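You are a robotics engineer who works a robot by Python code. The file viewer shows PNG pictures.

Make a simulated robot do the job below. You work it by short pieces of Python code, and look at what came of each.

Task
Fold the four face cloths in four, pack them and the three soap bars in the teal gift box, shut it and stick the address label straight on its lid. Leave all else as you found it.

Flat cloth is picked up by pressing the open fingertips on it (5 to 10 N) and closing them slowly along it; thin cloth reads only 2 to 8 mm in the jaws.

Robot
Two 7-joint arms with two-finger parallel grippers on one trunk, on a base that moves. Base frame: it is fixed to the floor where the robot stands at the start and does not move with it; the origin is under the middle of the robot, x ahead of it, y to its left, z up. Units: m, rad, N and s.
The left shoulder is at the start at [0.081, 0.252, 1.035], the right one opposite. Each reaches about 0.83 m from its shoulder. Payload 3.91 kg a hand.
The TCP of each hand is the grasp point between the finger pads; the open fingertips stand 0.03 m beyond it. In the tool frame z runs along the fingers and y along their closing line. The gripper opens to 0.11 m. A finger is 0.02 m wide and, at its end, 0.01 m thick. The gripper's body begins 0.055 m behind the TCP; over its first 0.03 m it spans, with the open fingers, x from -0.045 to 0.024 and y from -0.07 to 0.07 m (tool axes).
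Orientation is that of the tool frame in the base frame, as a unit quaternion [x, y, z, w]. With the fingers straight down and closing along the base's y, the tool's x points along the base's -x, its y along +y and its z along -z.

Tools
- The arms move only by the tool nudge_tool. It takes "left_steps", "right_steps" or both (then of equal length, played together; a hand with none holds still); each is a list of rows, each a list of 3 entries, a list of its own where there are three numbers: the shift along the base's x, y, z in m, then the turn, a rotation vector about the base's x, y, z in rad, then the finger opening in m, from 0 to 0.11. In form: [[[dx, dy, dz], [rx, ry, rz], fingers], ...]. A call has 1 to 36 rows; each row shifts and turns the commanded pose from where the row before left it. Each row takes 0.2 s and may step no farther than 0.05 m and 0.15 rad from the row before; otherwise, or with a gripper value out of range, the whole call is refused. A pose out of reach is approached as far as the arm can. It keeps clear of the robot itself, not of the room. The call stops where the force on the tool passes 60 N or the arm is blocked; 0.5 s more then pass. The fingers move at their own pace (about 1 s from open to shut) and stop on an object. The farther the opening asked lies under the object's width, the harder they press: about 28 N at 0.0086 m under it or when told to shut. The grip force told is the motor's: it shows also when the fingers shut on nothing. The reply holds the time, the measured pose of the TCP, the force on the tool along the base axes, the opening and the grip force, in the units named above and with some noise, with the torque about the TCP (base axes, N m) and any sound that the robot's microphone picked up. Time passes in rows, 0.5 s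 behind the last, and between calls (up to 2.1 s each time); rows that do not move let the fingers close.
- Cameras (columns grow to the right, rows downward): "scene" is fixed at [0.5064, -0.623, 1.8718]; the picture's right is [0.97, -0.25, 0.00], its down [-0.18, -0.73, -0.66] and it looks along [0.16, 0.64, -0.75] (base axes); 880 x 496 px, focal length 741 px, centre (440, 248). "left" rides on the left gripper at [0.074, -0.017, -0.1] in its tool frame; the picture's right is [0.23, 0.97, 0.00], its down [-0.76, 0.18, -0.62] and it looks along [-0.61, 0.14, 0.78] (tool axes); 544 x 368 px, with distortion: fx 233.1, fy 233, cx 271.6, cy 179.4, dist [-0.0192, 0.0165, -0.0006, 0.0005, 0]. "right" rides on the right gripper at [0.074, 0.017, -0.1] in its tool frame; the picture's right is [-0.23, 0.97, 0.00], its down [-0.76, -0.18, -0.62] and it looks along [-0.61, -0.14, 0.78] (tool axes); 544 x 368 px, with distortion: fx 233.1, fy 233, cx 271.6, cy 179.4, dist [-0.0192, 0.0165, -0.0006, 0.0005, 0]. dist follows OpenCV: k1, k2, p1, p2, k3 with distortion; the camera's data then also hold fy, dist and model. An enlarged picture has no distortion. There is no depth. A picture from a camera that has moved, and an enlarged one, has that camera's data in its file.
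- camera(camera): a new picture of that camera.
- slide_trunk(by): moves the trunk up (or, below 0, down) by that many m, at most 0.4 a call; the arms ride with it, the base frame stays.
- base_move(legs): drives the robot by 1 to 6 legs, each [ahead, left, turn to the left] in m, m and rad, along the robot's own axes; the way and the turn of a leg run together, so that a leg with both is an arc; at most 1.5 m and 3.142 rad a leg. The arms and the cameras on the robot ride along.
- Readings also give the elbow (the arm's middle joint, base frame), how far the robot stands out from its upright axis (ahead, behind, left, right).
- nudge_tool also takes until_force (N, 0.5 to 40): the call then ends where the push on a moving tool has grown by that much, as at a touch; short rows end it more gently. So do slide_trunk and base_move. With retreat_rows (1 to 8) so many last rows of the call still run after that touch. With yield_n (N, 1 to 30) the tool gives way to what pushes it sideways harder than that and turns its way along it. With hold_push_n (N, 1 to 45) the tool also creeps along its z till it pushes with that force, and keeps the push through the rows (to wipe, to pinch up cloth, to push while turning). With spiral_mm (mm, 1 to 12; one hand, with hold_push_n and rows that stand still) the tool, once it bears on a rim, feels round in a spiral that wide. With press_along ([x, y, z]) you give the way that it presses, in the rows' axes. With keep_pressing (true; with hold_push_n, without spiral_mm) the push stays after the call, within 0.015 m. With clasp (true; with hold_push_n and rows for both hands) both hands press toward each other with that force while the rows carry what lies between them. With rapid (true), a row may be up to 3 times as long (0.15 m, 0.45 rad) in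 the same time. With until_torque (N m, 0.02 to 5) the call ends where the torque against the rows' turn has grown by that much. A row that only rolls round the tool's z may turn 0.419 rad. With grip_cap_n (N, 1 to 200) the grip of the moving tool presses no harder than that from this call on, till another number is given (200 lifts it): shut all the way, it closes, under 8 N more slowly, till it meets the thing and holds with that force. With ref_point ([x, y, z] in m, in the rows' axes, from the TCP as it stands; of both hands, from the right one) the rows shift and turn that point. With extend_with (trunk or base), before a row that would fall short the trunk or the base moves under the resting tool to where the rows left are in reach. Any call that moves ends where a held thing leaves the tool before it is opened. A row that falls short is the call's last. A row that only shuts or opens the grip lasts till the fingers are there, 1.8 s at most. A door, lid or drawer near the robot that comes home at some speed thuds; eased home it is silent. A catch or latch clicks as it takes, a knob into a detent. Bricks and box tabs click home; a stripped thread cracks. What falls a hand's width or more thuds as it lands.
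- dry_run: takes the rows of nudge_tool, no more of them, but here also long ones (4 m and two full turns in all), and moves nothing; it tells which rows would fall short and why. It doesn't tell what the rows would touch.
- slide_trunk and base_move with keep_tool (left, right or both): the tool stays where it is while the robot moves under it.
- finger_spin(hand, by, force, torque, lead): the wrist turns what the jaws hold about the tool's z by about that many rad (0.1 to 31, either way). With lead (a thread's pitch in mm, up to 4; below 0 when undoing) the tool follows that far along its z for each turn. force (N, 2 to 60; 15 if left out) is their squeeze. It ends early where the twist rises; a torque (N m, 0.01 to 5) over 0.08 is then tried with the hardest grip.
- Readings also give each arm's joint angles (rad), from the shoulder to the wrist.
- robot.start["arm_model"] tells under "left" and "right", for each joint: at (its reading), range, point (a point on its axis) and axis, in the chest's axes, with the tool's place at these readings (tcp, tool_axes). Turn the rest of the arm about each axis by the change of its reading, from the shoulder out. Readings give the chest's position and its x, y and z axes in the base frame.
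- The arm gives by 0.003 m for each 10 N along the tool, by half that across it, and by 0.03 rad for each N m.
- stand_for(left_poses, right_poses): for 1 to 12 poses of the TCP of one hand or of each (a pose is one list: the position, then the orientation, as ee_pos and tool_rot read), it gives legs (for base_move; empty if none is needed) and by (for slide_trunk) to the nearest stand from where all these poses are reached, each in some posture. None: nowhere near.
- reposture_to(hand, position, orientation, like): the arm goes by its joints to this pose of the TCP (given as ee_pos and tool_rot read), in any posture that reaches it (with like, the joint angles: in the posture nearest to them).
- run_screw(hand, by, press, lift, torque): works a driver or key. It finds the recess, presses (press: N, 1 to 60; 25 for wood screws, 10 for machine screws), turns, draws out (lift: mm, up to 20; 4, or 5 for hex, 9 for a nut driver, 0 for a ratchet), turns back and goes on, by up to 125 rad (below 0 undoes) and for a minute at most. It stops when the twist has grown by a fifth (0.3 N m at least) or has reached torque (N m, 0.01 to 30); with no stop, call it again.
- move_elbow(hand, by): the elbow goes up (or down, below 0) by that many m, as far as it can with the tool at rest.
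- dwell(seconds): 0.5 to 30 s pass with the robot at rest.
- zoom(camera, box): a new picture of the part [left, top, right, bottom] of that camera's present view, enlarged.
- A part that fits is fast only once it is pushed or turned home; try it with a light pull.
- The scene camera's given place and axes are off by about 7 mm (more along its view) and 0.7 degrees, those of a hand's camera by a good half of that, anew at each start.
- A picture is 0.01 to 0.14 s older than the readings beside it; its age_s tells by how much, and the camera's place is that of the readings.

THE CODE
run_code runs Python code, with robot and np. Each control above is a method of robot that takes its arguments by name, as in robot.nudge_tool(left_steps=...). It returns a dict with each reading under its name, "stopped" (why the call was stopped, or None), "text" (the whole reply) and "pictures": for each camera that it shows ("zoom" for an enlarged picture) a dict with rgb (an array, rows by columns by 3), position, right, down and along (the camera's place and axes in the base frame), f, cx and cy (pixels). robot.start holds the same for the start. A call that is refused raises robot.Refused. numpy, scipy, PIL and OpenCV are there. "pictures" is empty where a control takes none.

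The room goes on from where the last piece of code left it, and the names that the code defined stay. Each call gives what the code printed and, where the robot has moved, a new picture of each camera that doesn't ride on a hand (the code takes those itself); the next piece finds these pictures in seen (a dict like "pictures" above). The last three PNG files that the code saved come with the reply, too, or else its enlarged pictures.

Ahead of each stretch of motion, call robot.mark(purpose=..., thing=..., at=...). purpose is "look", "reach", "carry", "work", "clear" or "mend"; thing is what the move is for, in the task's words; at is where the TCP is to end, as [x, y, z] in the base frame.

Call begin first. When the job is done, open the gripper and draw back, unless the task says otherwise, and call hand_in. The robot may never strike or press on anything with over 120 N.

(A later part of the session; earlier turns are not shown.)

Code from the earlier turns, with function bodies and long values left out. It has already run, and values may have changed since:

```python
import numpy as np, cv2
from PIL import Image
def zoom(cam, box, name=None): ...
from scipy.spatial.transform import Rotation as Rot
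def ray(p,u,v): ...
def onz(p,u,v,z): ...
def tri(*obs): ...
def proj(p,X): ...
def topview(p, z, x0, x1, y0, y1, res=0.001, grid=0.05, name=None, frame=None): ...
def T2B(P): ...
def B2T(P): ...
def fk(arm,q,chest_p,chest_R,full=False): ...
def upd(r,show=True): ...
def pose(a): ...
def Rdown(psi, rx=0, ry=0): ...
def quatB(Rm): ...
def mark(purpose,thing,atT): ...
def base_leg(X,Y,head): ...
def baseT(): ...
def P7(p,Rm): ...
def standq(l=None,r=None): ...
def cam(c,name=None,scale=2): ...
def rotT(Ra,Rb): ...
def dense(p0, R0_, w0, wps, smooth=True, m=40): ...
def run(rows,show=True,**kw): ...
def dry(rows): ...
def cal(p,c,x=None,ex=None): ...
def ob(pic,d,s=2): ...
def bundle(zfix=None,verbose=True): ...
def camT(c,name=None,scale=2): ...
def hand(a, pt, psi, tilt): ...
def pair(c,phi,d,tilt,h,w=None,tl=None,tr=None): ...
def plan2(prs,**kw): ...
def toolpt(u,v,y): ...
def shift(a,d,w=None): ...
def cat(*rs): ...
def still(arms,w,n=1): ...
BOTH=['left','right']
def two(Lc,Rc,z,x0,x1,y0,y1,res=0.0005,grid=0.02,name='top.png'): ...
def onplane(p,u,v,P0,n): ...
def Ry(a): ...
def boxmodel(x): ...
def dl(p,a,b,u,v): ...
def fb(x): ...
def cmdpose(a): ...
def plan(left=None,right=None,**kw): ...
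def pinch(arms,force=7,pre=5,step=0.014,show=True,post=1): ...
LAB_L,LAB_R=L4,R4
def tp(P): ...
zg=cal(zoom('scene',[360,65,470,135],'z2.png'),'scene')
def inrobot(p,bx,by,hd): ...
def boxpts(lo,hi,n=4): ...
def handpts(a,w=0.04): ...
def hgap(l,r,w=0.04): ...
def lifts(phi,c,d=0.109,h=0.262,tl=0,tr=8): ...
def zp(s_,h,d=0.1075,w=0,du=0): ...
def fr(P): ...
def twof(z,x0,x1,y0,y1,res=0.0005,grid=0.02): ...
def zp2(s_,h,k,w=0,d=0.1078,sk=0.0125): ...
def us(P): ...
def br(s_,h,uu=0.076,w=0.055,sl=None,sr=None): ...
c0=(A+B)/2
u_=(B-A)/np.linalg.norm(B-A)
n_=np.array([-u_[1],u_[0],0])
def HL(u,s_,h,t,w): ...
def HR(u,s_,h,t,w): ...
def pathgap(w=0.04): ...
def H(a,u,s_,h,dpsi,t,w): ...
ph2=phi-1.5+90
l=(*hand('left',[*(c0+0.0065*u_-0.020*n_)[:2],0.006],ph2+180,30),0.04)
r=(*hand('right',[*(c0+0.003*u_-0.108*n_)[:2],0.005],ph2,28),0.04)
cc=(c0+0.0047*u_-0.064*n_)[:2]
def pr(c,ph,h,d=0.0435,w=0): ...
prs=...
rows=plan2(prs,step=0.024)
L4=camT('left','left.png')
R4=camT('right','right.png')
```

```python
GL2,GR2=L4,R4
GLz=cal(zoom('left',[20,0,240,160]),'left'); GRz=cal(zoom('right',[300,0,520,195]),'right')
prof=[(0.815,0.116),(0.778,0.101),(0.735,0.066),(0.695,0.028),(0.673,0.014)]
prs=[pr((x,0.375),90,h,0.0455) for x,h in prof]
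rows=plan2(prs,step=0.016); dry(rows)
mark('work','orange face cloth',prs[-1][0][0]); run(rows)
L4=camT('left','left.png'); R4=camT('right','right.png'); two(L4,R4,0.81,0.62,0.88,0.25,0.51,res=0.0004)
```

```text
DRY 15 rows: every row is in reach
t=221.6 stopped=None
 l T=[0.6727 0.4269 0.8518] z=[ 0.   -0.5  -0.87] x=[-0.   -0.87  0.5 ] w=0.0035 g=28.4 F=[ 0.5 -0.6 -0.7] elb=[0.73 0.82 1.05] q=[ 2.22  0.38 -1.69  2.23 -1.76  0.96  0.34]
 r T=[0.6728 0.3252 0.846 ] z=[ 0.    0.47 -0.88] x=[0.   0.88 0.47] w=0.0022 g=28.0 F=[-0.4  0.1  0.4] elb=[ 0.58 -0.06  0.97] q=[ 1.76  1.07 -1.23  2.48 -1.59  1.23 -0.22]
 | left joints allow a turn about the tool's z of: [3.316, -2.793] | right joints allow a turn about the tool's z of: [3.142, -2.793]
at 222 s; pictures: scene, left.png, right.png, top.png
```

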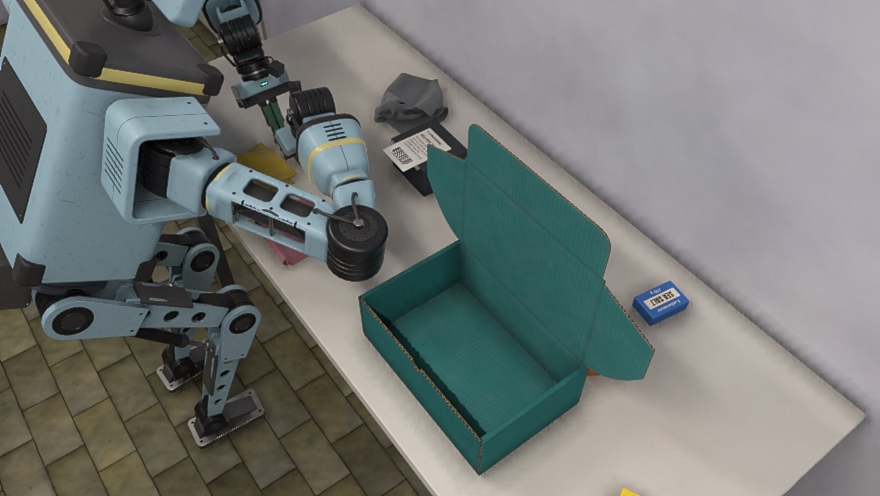

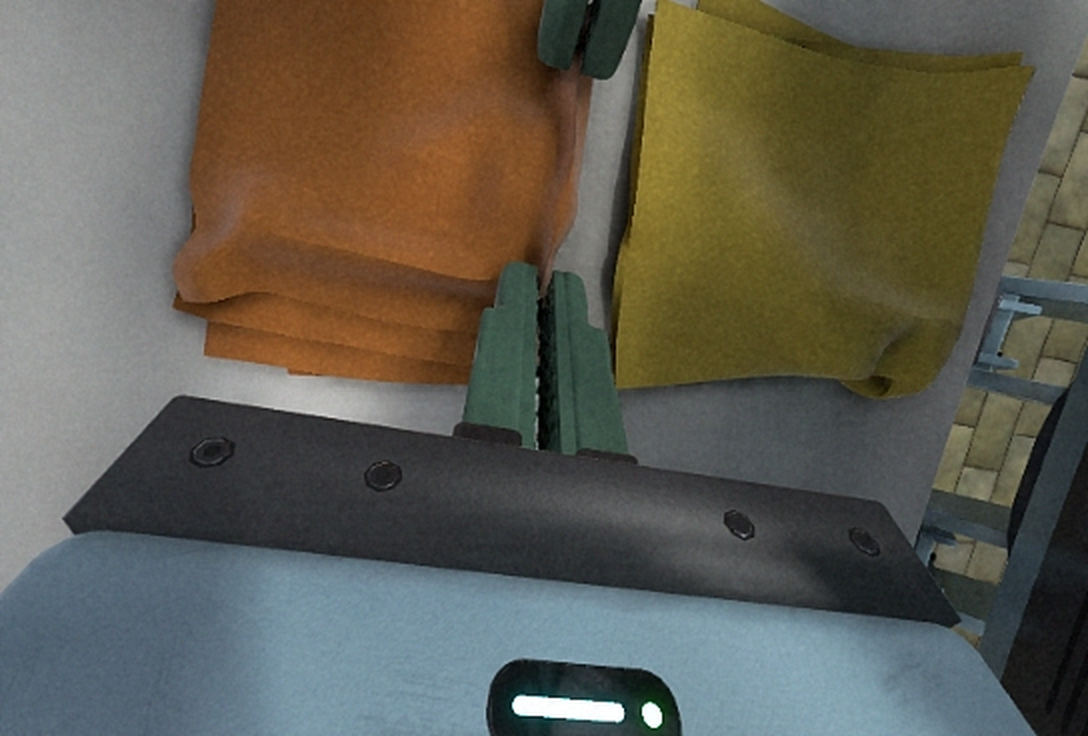

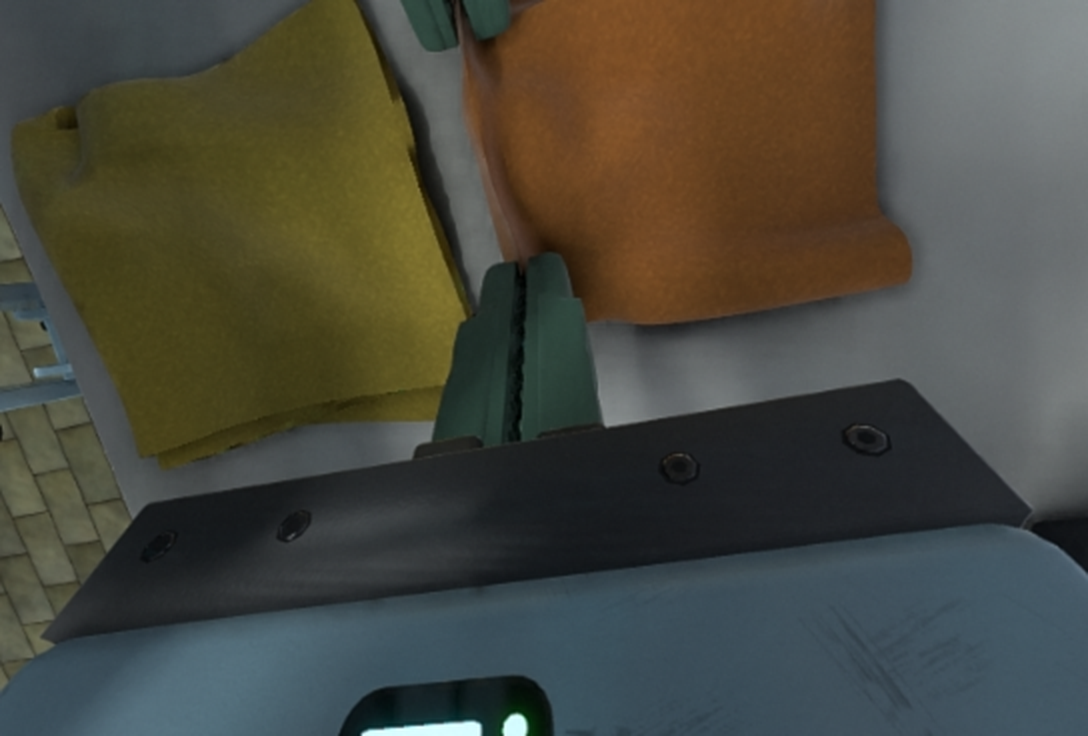

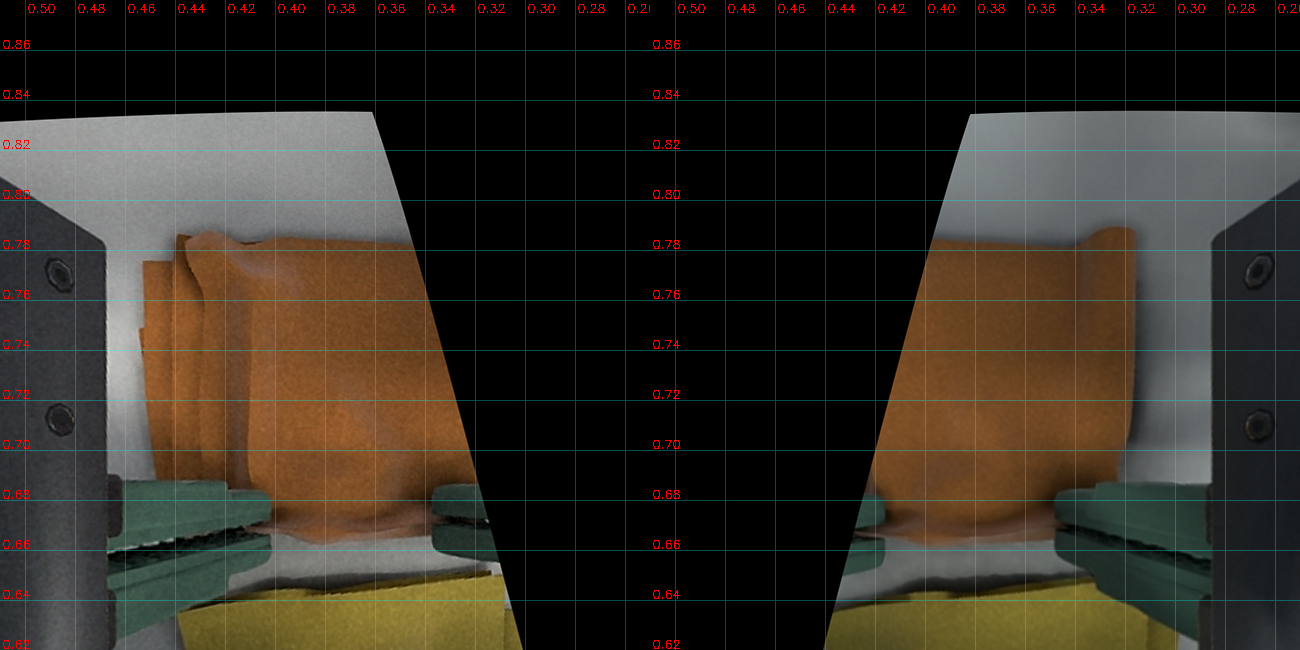

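```python
mark('clear','orange face cloth',[0.75,0.42,0.94])
run(still(BOTH,0.016),show=False)
prs=[pr((0.666,0.375),90,0.023,0.047,0.034),pr((0.67,0.378),90,0.055,0.051,0.036),pair((0.75,0.41),90,0.065,22,0.11,0.036)]
run(plan2(prs,step=0.025))
L4=camT('left','left.png'); R4=camT('right','right.png')
Image.fromarray(np.hstack([GLz['rgb'],GRz['rgb']])).resize((1904,650),Image.LANCZOS).point(lambda v:min(255,int(255*(v/255)**0.7))).save('z1.png')
```

```text
t=224.4 stopped=None
 l T=[0.7503 0.4767 0.949 ] z=[ 0.   -0.38 -0.93] x=[ 0.   -0.93  0.38] w=0.0354 g=0.1 F=[ 0.5 -0.5 -0.6] elb=[0.71 0.85 1.11] q=[ 2.38  0.48 -1.54  2.   -1.32  1.22 -0.04]
 r T=[0.7512 0.3432 0.9419] z=[-0.    0.37 -0.93] x=[-0.    0.93  0.37] w=0.0351 g=0.1 F=[-0.8 -0.   0.2] elb=[ 0.65 -0.    1.02] q=[ 2.03  0.82 -1.15  2.15 -1.37  1.52 -0.23]
 | left joints allow a turn about the tool's z of: [2.967, -3.316] | right joints allow a turn about the tool's z of: [3.316, -2.793]
at 224 s; pictures: scene, left.png, right.png, z1.png
```

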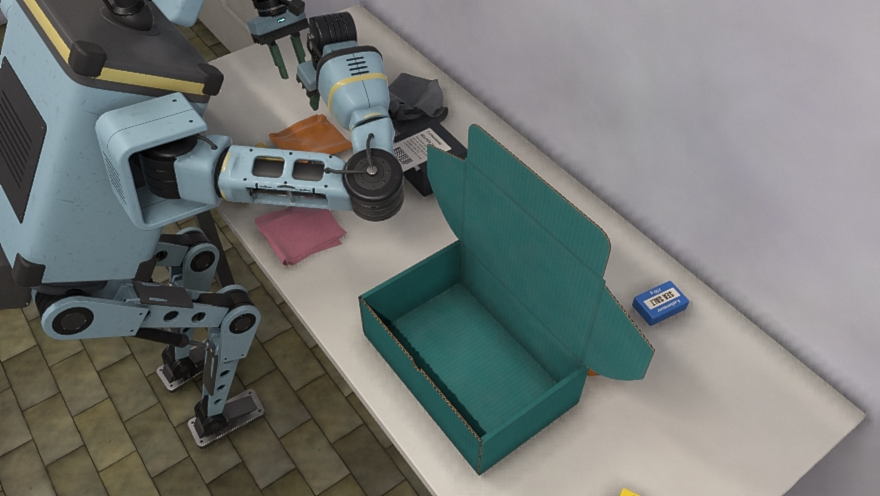

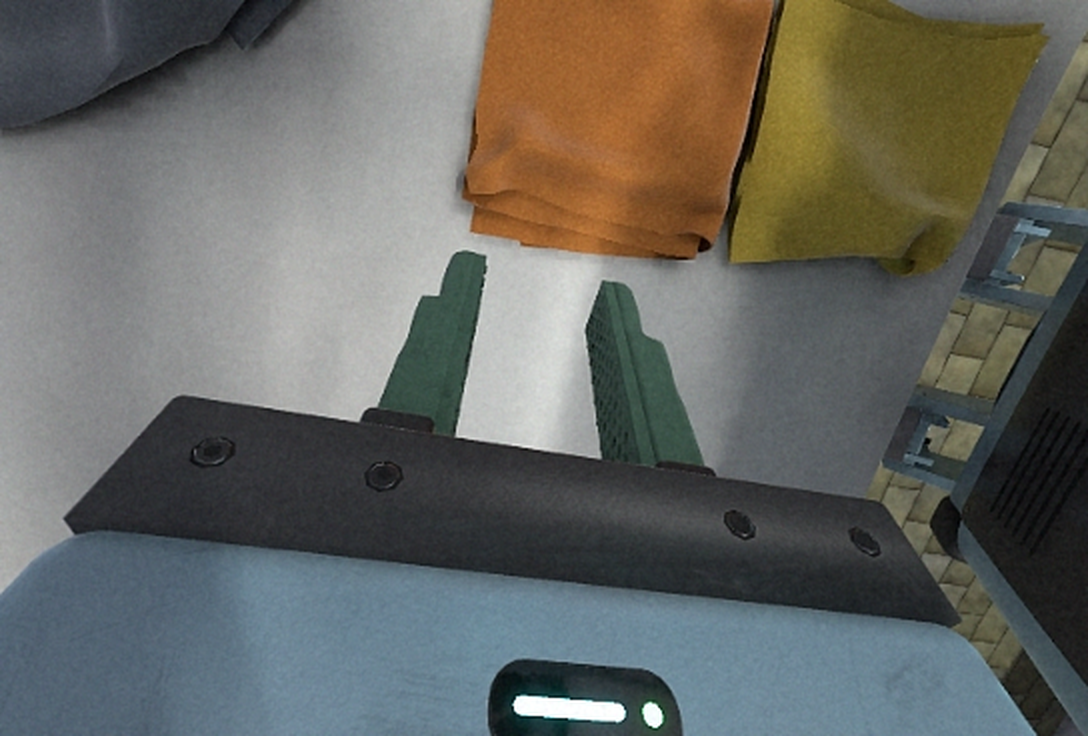

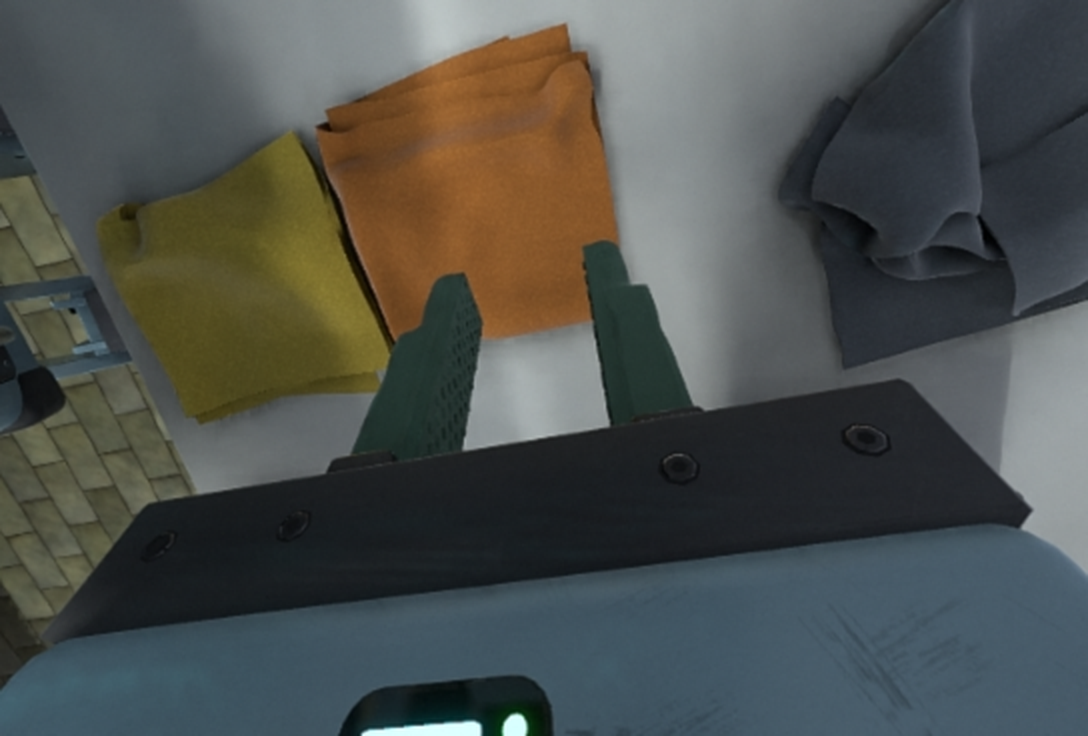

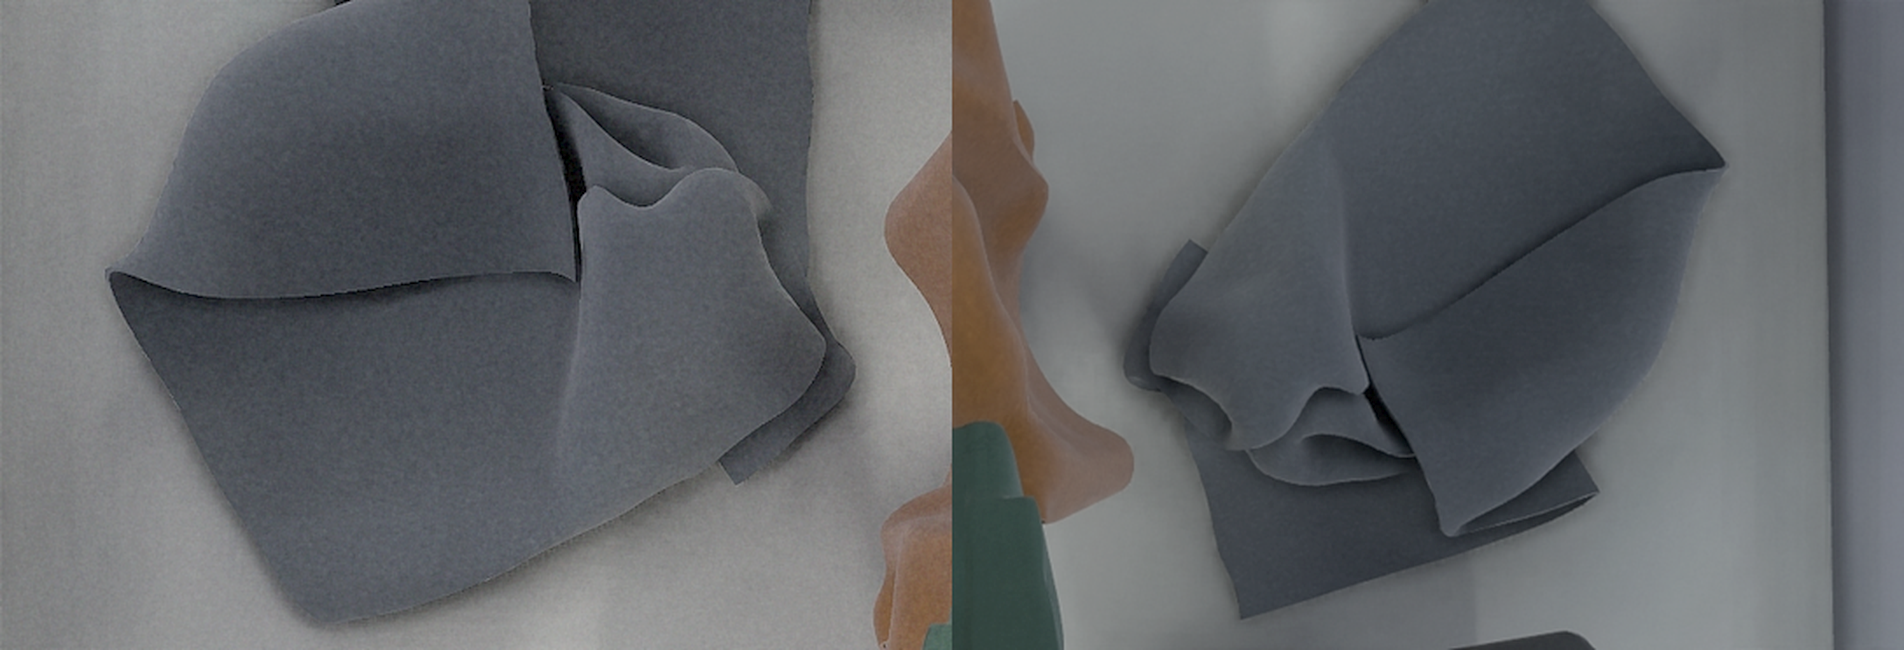

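```python
def gam(im,g=0.7): return (255*(im/255.)**g).astype(np.uint8)
a=topview(GRz,0.803,0.82,1.10,0.19,0.49,res=0.0004,grid=0.02); b=topview(GLz,0.803,0.82,1.10,0.19,0.49,res=0.0004,grid=0.02)
Image.fromarray(gam(np.hstack([a,b]))).save('top.png')
k=1.75
print('G1',onz(GRz,(1241-952)/k,617/k,0.803), onz(LAB_L,130/2,263/2,0.804))
print('G2',tri((GLz,577/k,281/k),(GRz,(1362-952)/k,337/k),(zg,415,298)))
print('G4',tri((GLz,738/k,484/k),(GRz,(1190-952)/k,240/k)),onz(GLz,738/k,484/k,0.804),onz(GRz,(1190-952)/k,240/k,0.804))
print('far pt',tri((GLz,108/k,271/k),(GRz,(1725-952)/k,164/k),(zg,602,101)))
zl=cal(zoom('scene',[370,100,490,210]),'scene')
print('label nl',tri((zl,227,224),(LAB_L,279/2,188/2),(LAB_R,787/2,35/2)))
print('label nr',tri((zl,320,323),(LAB_R,801/2,236/2)))
zz=tri((zl,227,224),(LAB_L,279/2,188/2),(LAB_R,787/2,35/2))[0][2]
for n,(u,v) in dict(lfl=(440,127),lfr=(536,219),dfl=(460,87),dnl=(266,174),bar_l=(260,192),bar_r=(385,319)).items(): print(n,onz(zl,u,v,zz))
```

```text
G1 [0.8987 0.2609 0.803 ] [0.8958 0.2546 0.804 ]
G2 (array([0.9542, 0.3494, 0.8075]), [0.0047, 0.0053, 0.0071])
G4 (array([0.8951, 0.3954, 0.8228]), [0.0007, 0.0007]) [0.8983 0.3943 0.804 ] [0.8997 0.3992 0.804 ]
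far pt (array([1.0548, 0.3776, 0.8252]), [0.0026, 0.0036, 0.0015])
label nl (array([0.7889, 0.1998, 0.879 ]), [0.002, 0.0018, 0.0031])
label nr (array([0.7903, 0.1271, 0.8735]), [0.0008, 0.0008])
lfl [0.9045 0.1961 0.879 ]
lfr [0.9026 0.1207 0.879 ]
dfl [0.9283 0.2135 0.879 ]
dnl [0.8229 0.2161 0.879 ]
bar_l [0.814  0.2076 0.879 ]
bar_r [0.812  0.1079 0.879 ]
at 224 s; pictures: top.png
```

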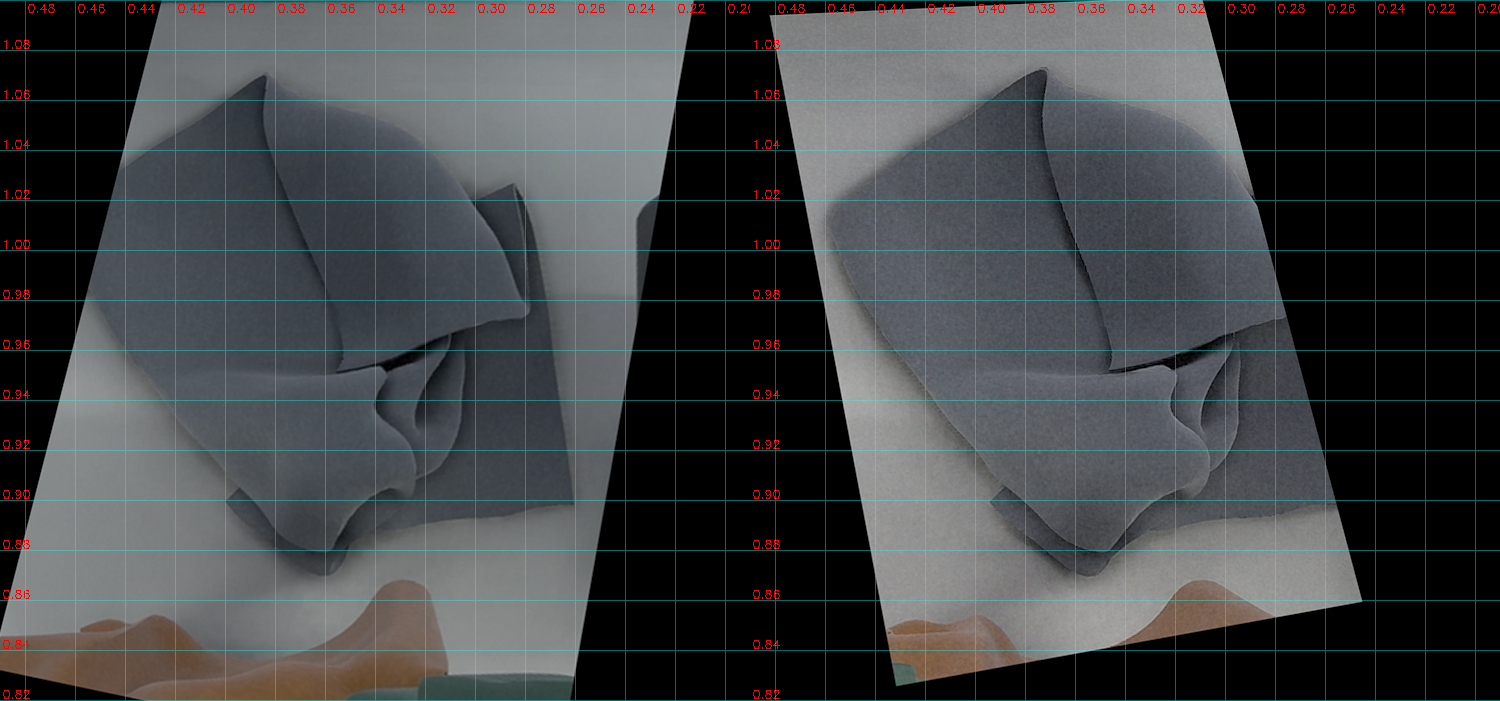

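```python
def boxdist(P,lo,hi): return np.linalg.norm(np.maximum(np.maximum(np.array(lo)-P,P-np.array(hi)),0),axis=1).min()
DISP=([0.787,0.10,0.80],[0.94,0.224,0.883])
g=np.array([0.897,0.255])+0.026*np.array([np.cos(np.radians(52)),np.sin(np.radians(52))]); print(g)
lg=hand('left',[*g,0.0],-38,28); print('to dispenser',boxdist(lg[0]+handpts('left',0.026)@lg[1].T,*DISP))
Lw=[(*hand('left',[0.83,0.41,0.115],-66,25),0.03),(*hand('left',[*g,0.055],-38,28),0.026)]
Rw=[(*hand('right',[0.70,0.26,0.125],90,30),0.036),(*hand('right',[0.67,0.20,0.13],90,35),0.036)]
rows=plan(left=Lw,right=Rw,step=0.03); dry(rows); print(pathgap())
```

```text
[0.913  0.2755]
to dispenser 0.012575148826689716
DRY 11 rows: every row is in reach
[0.021 0.038 0.069 0.105 0.124 0.125 0.127 0.127 0.129 0.127 0.121 0.116]
at 224 s; pictures: scene
```

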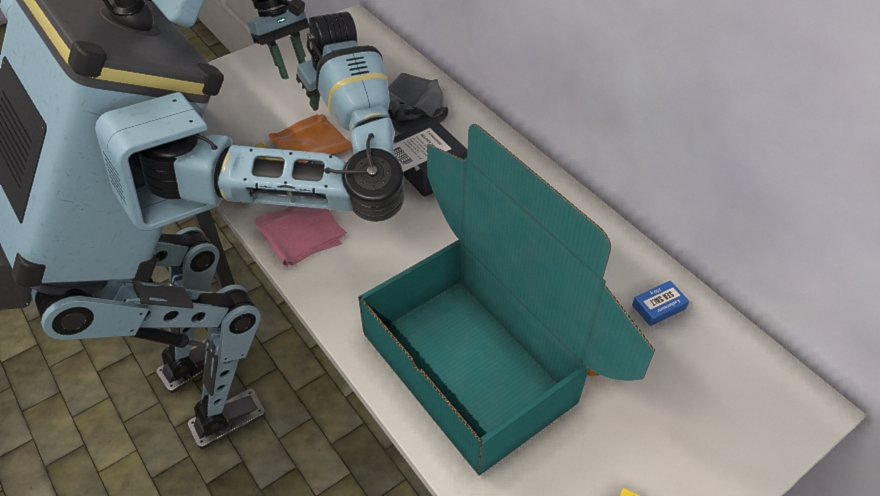

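```python
lg=hand('left',[*g,0.0],-44,29); print('to dispenser',boxdist(lg[0]+handpts('left',0.026)@lg[1].T,*DISP))
Lw=[(*hand('left',[0.83,0.41,0.115],-68,25),0.03),(*hand('left',[*g,0.055],-44,29),0.026)]
rows=plan(left=Lw,right=Rw,step=0.03)
mark('reach','grey face cloth',Lw[-1][0]); run(rows)
L4=camT('left','left.png')
Image.fromarray(gam(topview(L4,0.804,0.84,1.04,0.19,0.39,res=0.0003,grid=0.01))).save('top.png')
```

```text
to dispenser 0.017074718173404276
t=227.1 stopped=None
 l T=[0.9091 0.2798 0.8923] z=[ 0.34 -0.33 -0.88] x=[ 0.63 -0.61  0.48] w=0.0265 g=0.1 F=[ 0.1 -0.7 -0.6] elb=[0.72 0.63 1.08] q=[ 2.31 -0.21 -1.72  1.07 -1.63  1.05  0.58]
 r T=[0.6692 0.1909 0.9619] z=[ 0.    0.57 -0.82] x=[0.   0.82 0.57] w=0.0351 g=0.0 F=[-0.3  0.   0.4] elb=[ 0.44 -0.11  1.04] q=[ 1.86  1.56 -0.97  2.33 -0.94  1.35 -0.77]
 | left joints allow a turn about the tool's z of: [0.349, -2.443] | right joints allow a turn about the tool's z of: [3.665, -2.094]
at 227 s; pictures: scene, left.png, top.png
```

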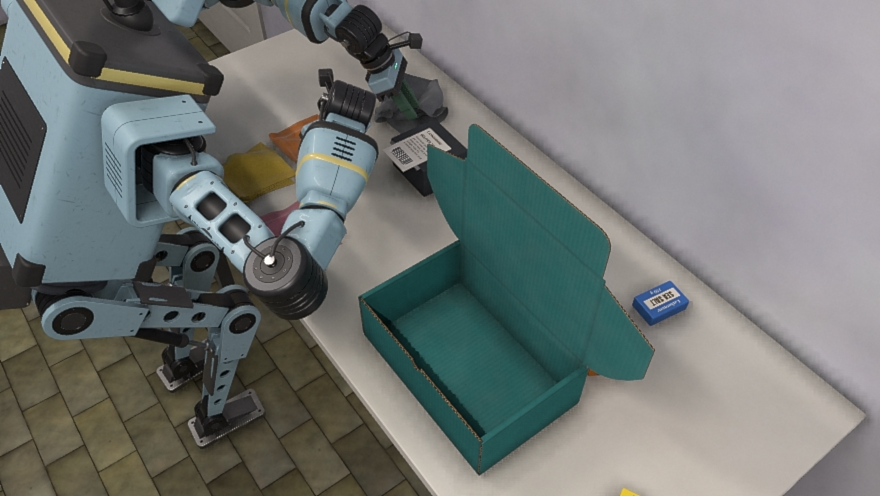

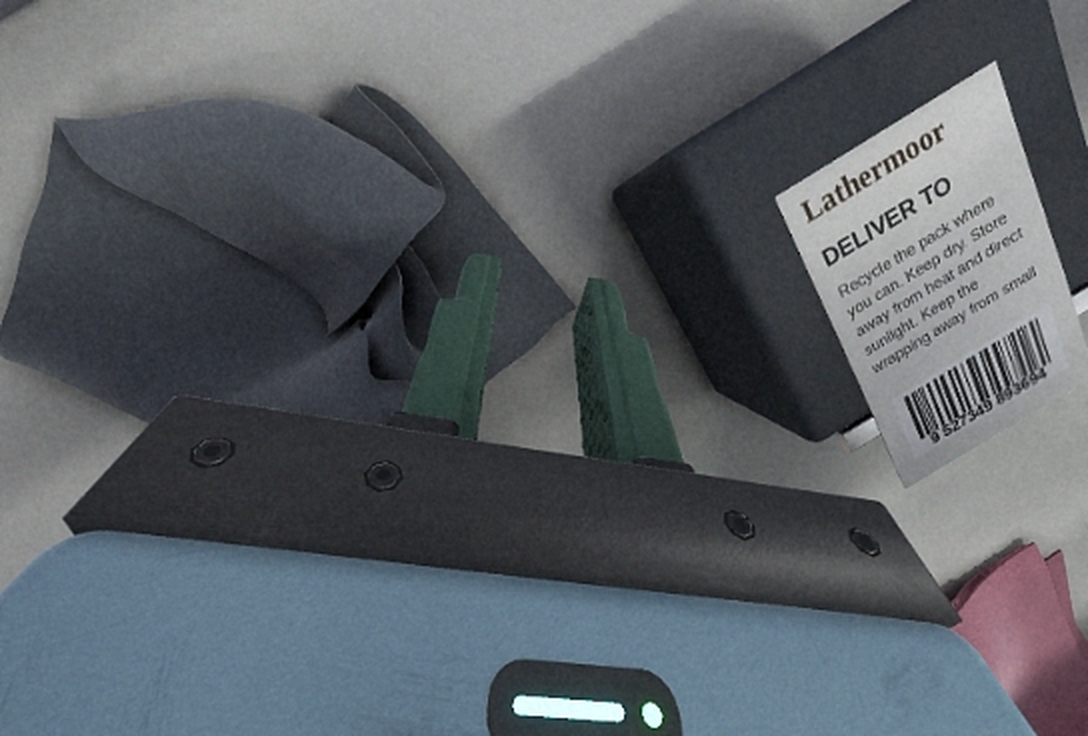

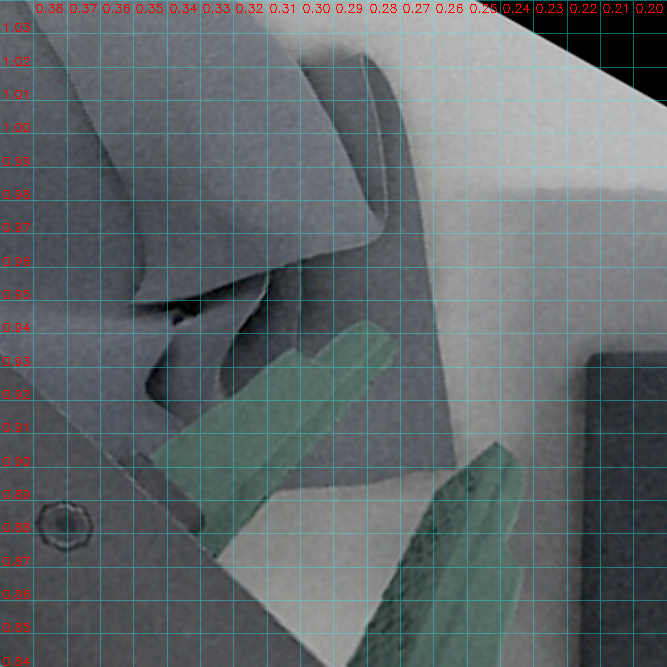

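```python
LAB3=L4
g=np.array([0.9165,0.273]); lg=hand('left',[*g,0.004],-43,28)
print(boxdist(lg[0]+handpts('left',0.026)@lg[1].T,*DISP))
mark('reach','grey face cloth',lg[0]); run(plan(left=[(*lg,0.026)],step=0.018),show=False)
pinch(['left'],force=7,step=0.0075,pre=5)
L4=camT('left','left.png')
```

```text
0.017423161922134497
t=231.0 stopped=None
 l T=[0.9123 0.2762 0.8374] z=[ 0.35 -0.33 -0.88] x=[ 0.64 -0.6   0.48] w=0.0022 g=28.1 F=[-0.5 -1.   6.8] elb=[0.72 0.62 1.04] q=[ 2.19 -0.24 -1.73  1.03 -1.74  1.02  0.6 ]
 r T=[0.669  0.1907 0.9621] z=[ 0.    0.57 -0.82] x=[0.   0.82 0.57] w=0.0351 g=0.1 F=[-0.5 -0.4  0.1] elb=[ 0.44 -0.11  1.04] q=[ 1.86  1.56 -0.97  2.33 -0.94  1.35 -0.77]
 | left joints allow a turn about the tool's z of: [0.524, -2.443]
at 231 s; pictures: scene, left.png
```

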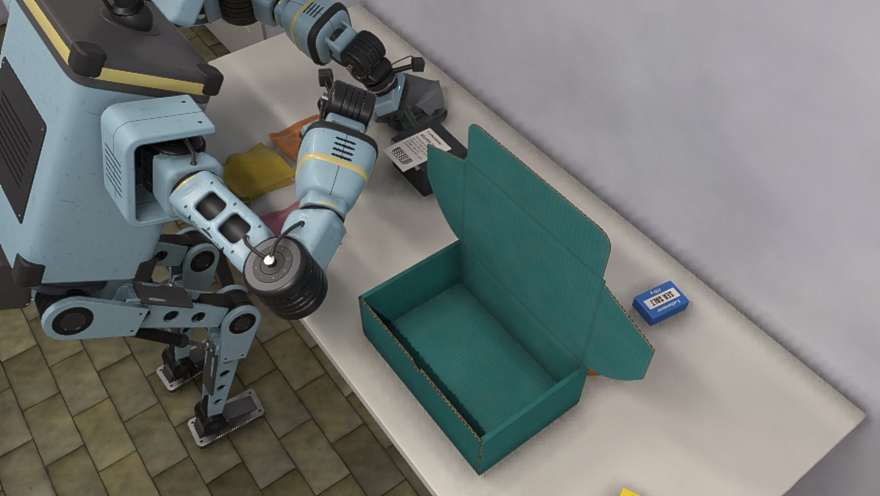

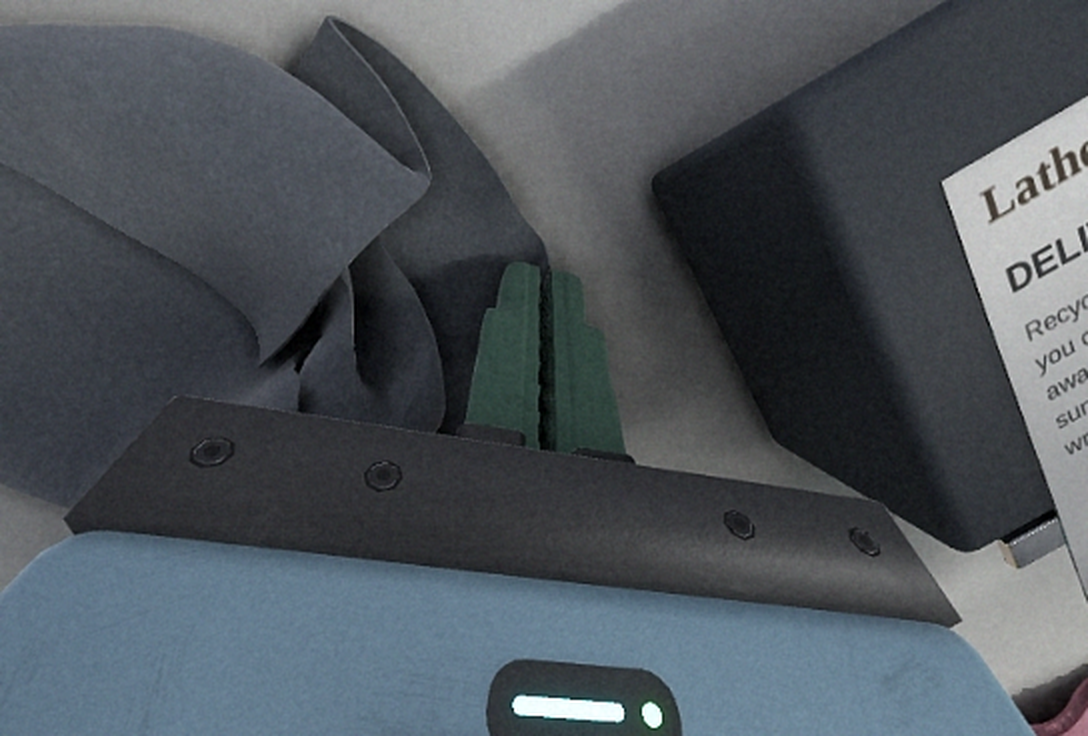

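```python
Lw=[(*hand('left',[0.917,0.276,0.02],-43,28),0),(*hand('left',[0.935,0.33,0.17],-43,28),0),(*hand('left',[0.935,0.44,0.31],-43,28),0),(*hand('left',[0.93,0.52,0.375],-43,28),0)]
rows=plan(left=Lw,step=0.03); dry(rows); print(pathgap().min())
mark('work','grey face cloth',Lw[-1][0]); run(rows)
L4=camT('left','left.png'); R4=camT('right','right.png'); z=zoom('scene',[280,0,440,110]); zc=cal(z,'scene'); Image.fromarray(gam(z['rgb'])).save('z1.png')
```

```text
DRY 17 rows: every row is in reach
0.125
t=234.8 stopped=None
 l T=[0.9255 0.5249 1.2108] z=[ 0.34 -0.32 -0.88] x=[ 0.65 -0.6   0.47] w=0.0022 g=27.7 F=[ 0.3 -0.7 -0.5] elb=[0.69 0.78 1.21] q=[ 2.69  0.24 -1.33  1.04 -1.35  1.64  0.17]
 r T=[0.6695 0.1906 0.9619] z=[ 0.    0.57 -0.82] x=[0.01 0.82 0.57] w=0.0351 g=0.1 F=[-0.5 -0.5  0. ] elb=[ 0.44 -0.11  1.04] q=[ 1.86  1.56 -0.97  2.33 -0.94  1.35 -0.77]
 | left joints allow a turn about the tool's z of: [3.142, -2.967]
at 236 s; pictures: scene, left.png, right.png, z1.png
```

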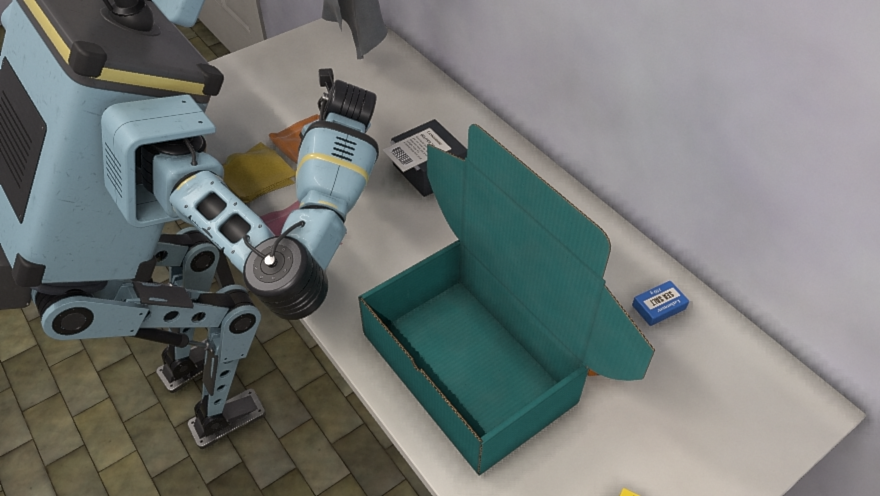

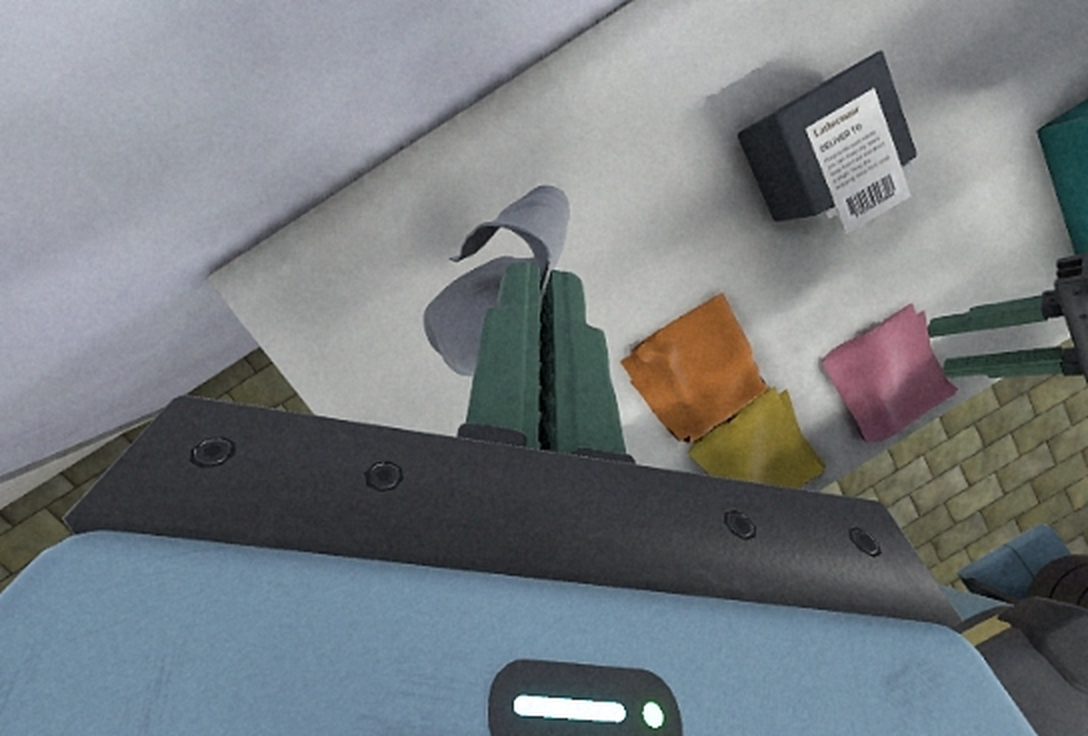

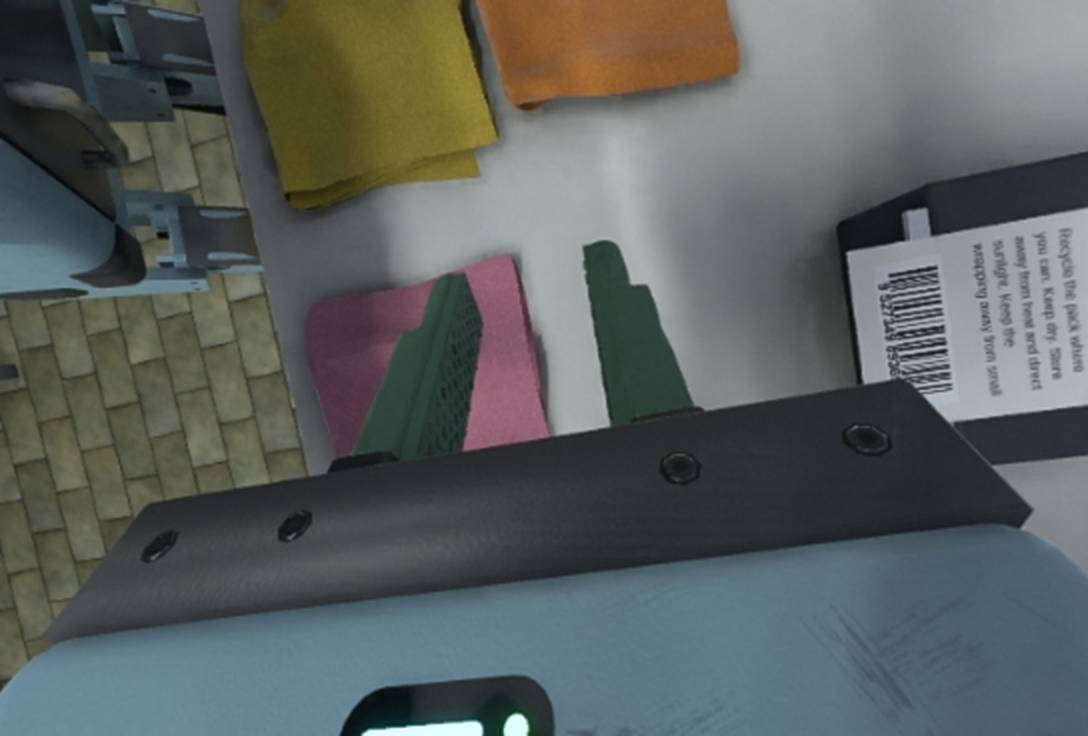

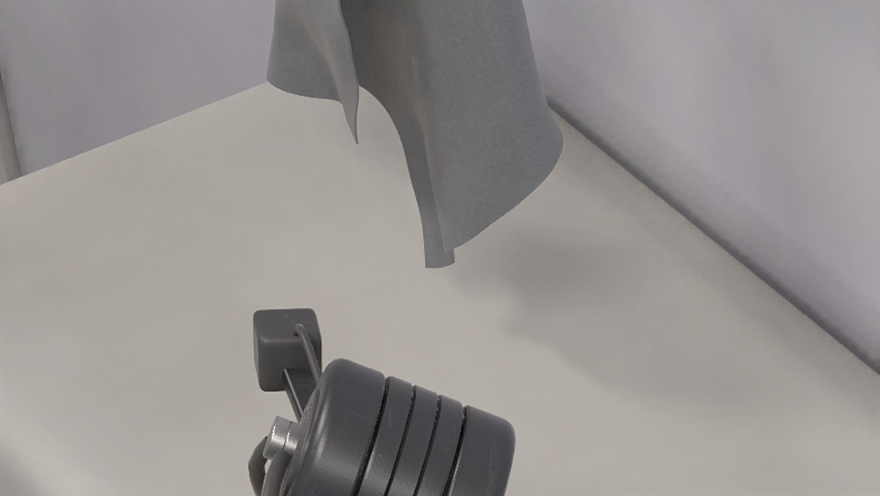

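```python
zl4=cal(zoom('left',[190,80,320,200]),'left')
def epi(pa,u,v,pb,zs):
    o,d=ray(pa,u,v); P=[o+d*(z-o[2])/d[2] for z in zs]; return P,proj(pb,P)
im=cv2.resize(gam(zl4['rgb']),None,fx=2,fy=2,interpolation=cv2.INTER_CUBIC)
zs=np.arange(0.82,1.02,0.02)
for (u,v),col in(((357,143),(255,0,0)),((445,250),(0,160,0)),((440,267),(0,0,255))):
    P,q=epi(zc,u,v,zl4,zs)
    for z_,(a,b) in zip(zs,q):
        cv2.circle(im,(int(2*a),int(2*b)),3,col,-1); cv2.putText(im,'%d'%round(100*z_),(int(2*a)+4,int(2*b)),0,0.4,col,1)
Image.fromarray(im).save('z3.png')
z2=cal(zoom('scene',[310,0,400,62]),'scene'); Image.fromarray(gam(z2['rgb'])).save('z2.png')
```

```text
at 238 s; pictures: z3.png, z2.png
```

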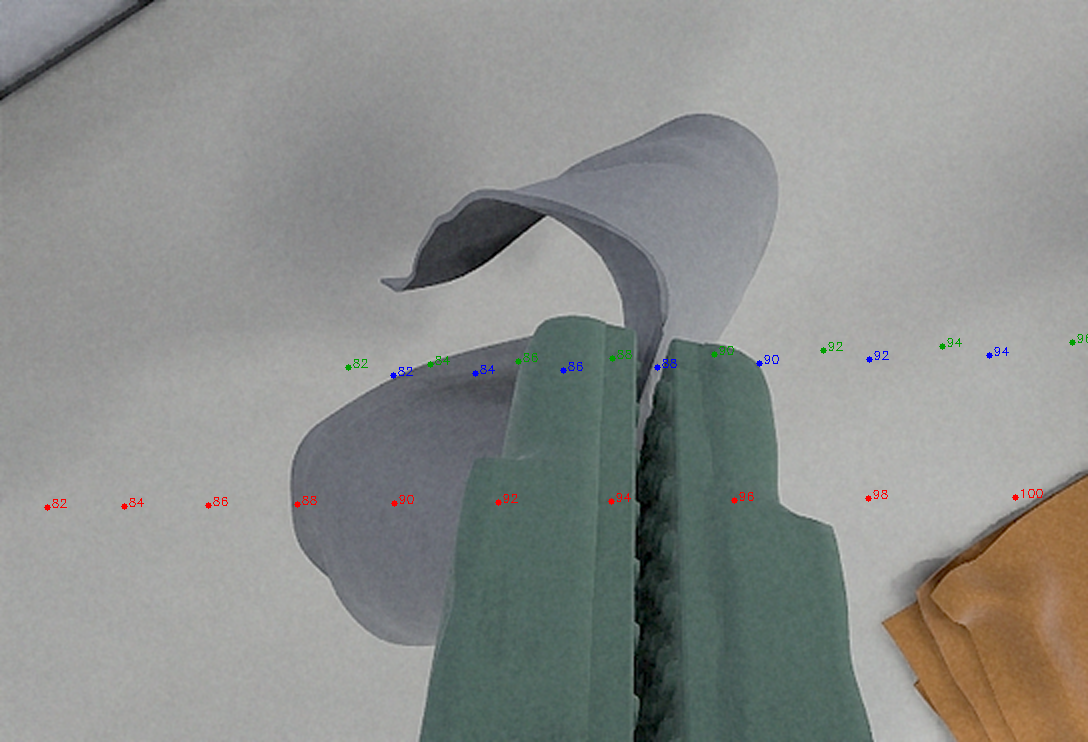

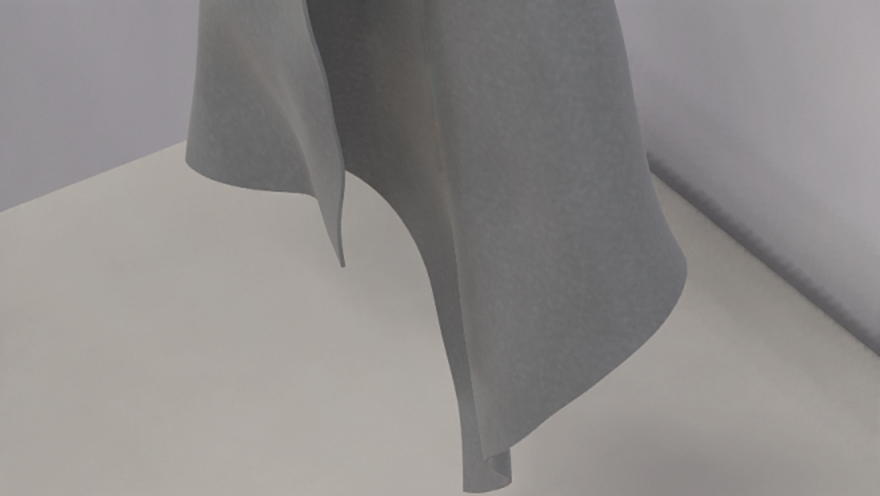

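```python
Gb=onz(z2,343,267,0.937); o,dv=ray(z2,343,267); hd=np.degrees(np.arctan2(dv[1],dv[0])); print(Gb,hd)
def tipPose(P,psi,tilt):
    Rm=Rdown(psi)@Rot.from_euler('y',tilt,degrees=True).as_matrix(); return np.array(P)-Rm@[0,0,0.03],Rm
wv=np.array([np.cos(np.radians(hd)),np.sin(np.radians(hd)),0])
pre=tipPose(Gb-0.045*wv+[0,0,0.028],hd,68)
mid=tipPose([0.77,0.36,0.96],78,52)
rows=plan(right=[(*mid,0.03),(*pre,0.026)],step=0.03); dry(rows); print(pathgap().min(),pre[0],pre[0]+pre[1]@[0,0,-0.19])
```

```text
[0.8962 0.5131 0.937 ] 62.339088332331436
DRY 12 rows: every row is in reach
0.142 [0.8624 0.4486 0.9762] [0.7806 0.2926 1.0474]
at 240 s; pictures: scene
```

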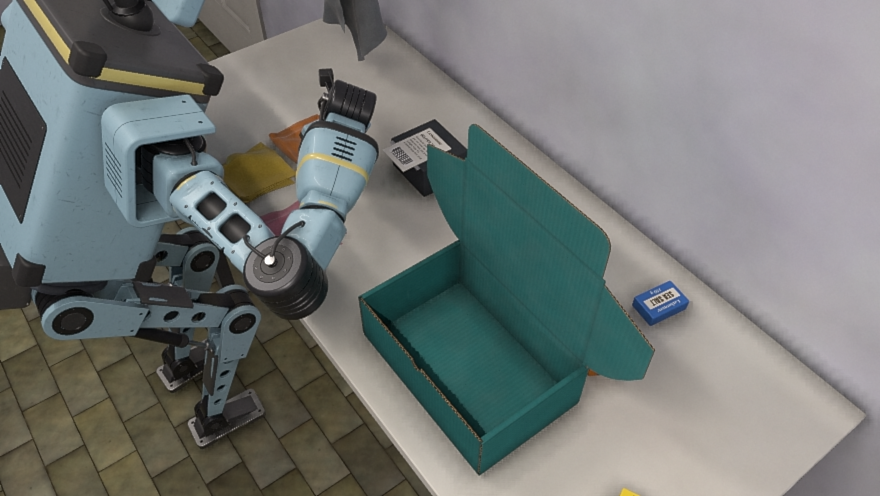

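```python
mark('reach','grey face cloth',pre[0]); run(rows)
R4=camT('right','right.png'); zr=cal(zoom('right',[170,0,370,160]),'right')
im=cv2.resize(gam(zr['rgb']),None,fx=2,fy=2,interpolation=cv2.INTER_CUBIC)
zs=np.arange(0.91,0.965,0.01); P,q=epi(z2,343,267,zr,zs)
for z_,(a,b) in zip(zs,q):
    cv2.circle(im,(int(2*a),int(2*b)),3,(255,0,0),-1); cv2.putText(im,'%d'%round(100*z_),(int(2*a)+4,int(2*b)),0,0.4,(255,0,0),1)
Image.fromarray(im).save('z3.png')
```

```text
t=243.1 stopped=None
 l T=[0.9256 0.5244 1.2109] z=[ 0.34 -0.32 -0.88] x=[ 0.64 -0.6   0.47] w=0.0022 g=28.4 F=[ 0.1 -0.7 -0.7] elb=[0.69 0.78 1.21] q=[ 2.69  0.24 -1.33  1.04 -1.35  1.64  0.17]
 r T=[0.8623 0.4495 0.9766] z=[ 0.43  0.82 -0.38] x=[0.17 0.34 0.93] w=0.0259 g=0.1 F=[-0.8 -1.5  0.9] elb=[0.66 0.02 0.96] q=[ 1.83  0.73 -1.13  2.06 -1.95  0.71  0.26]
 | right joints allow a turn about the tool's z of: [3.491, -4.538]
at 243 s; pictures: scene, right.png, z3.png
```

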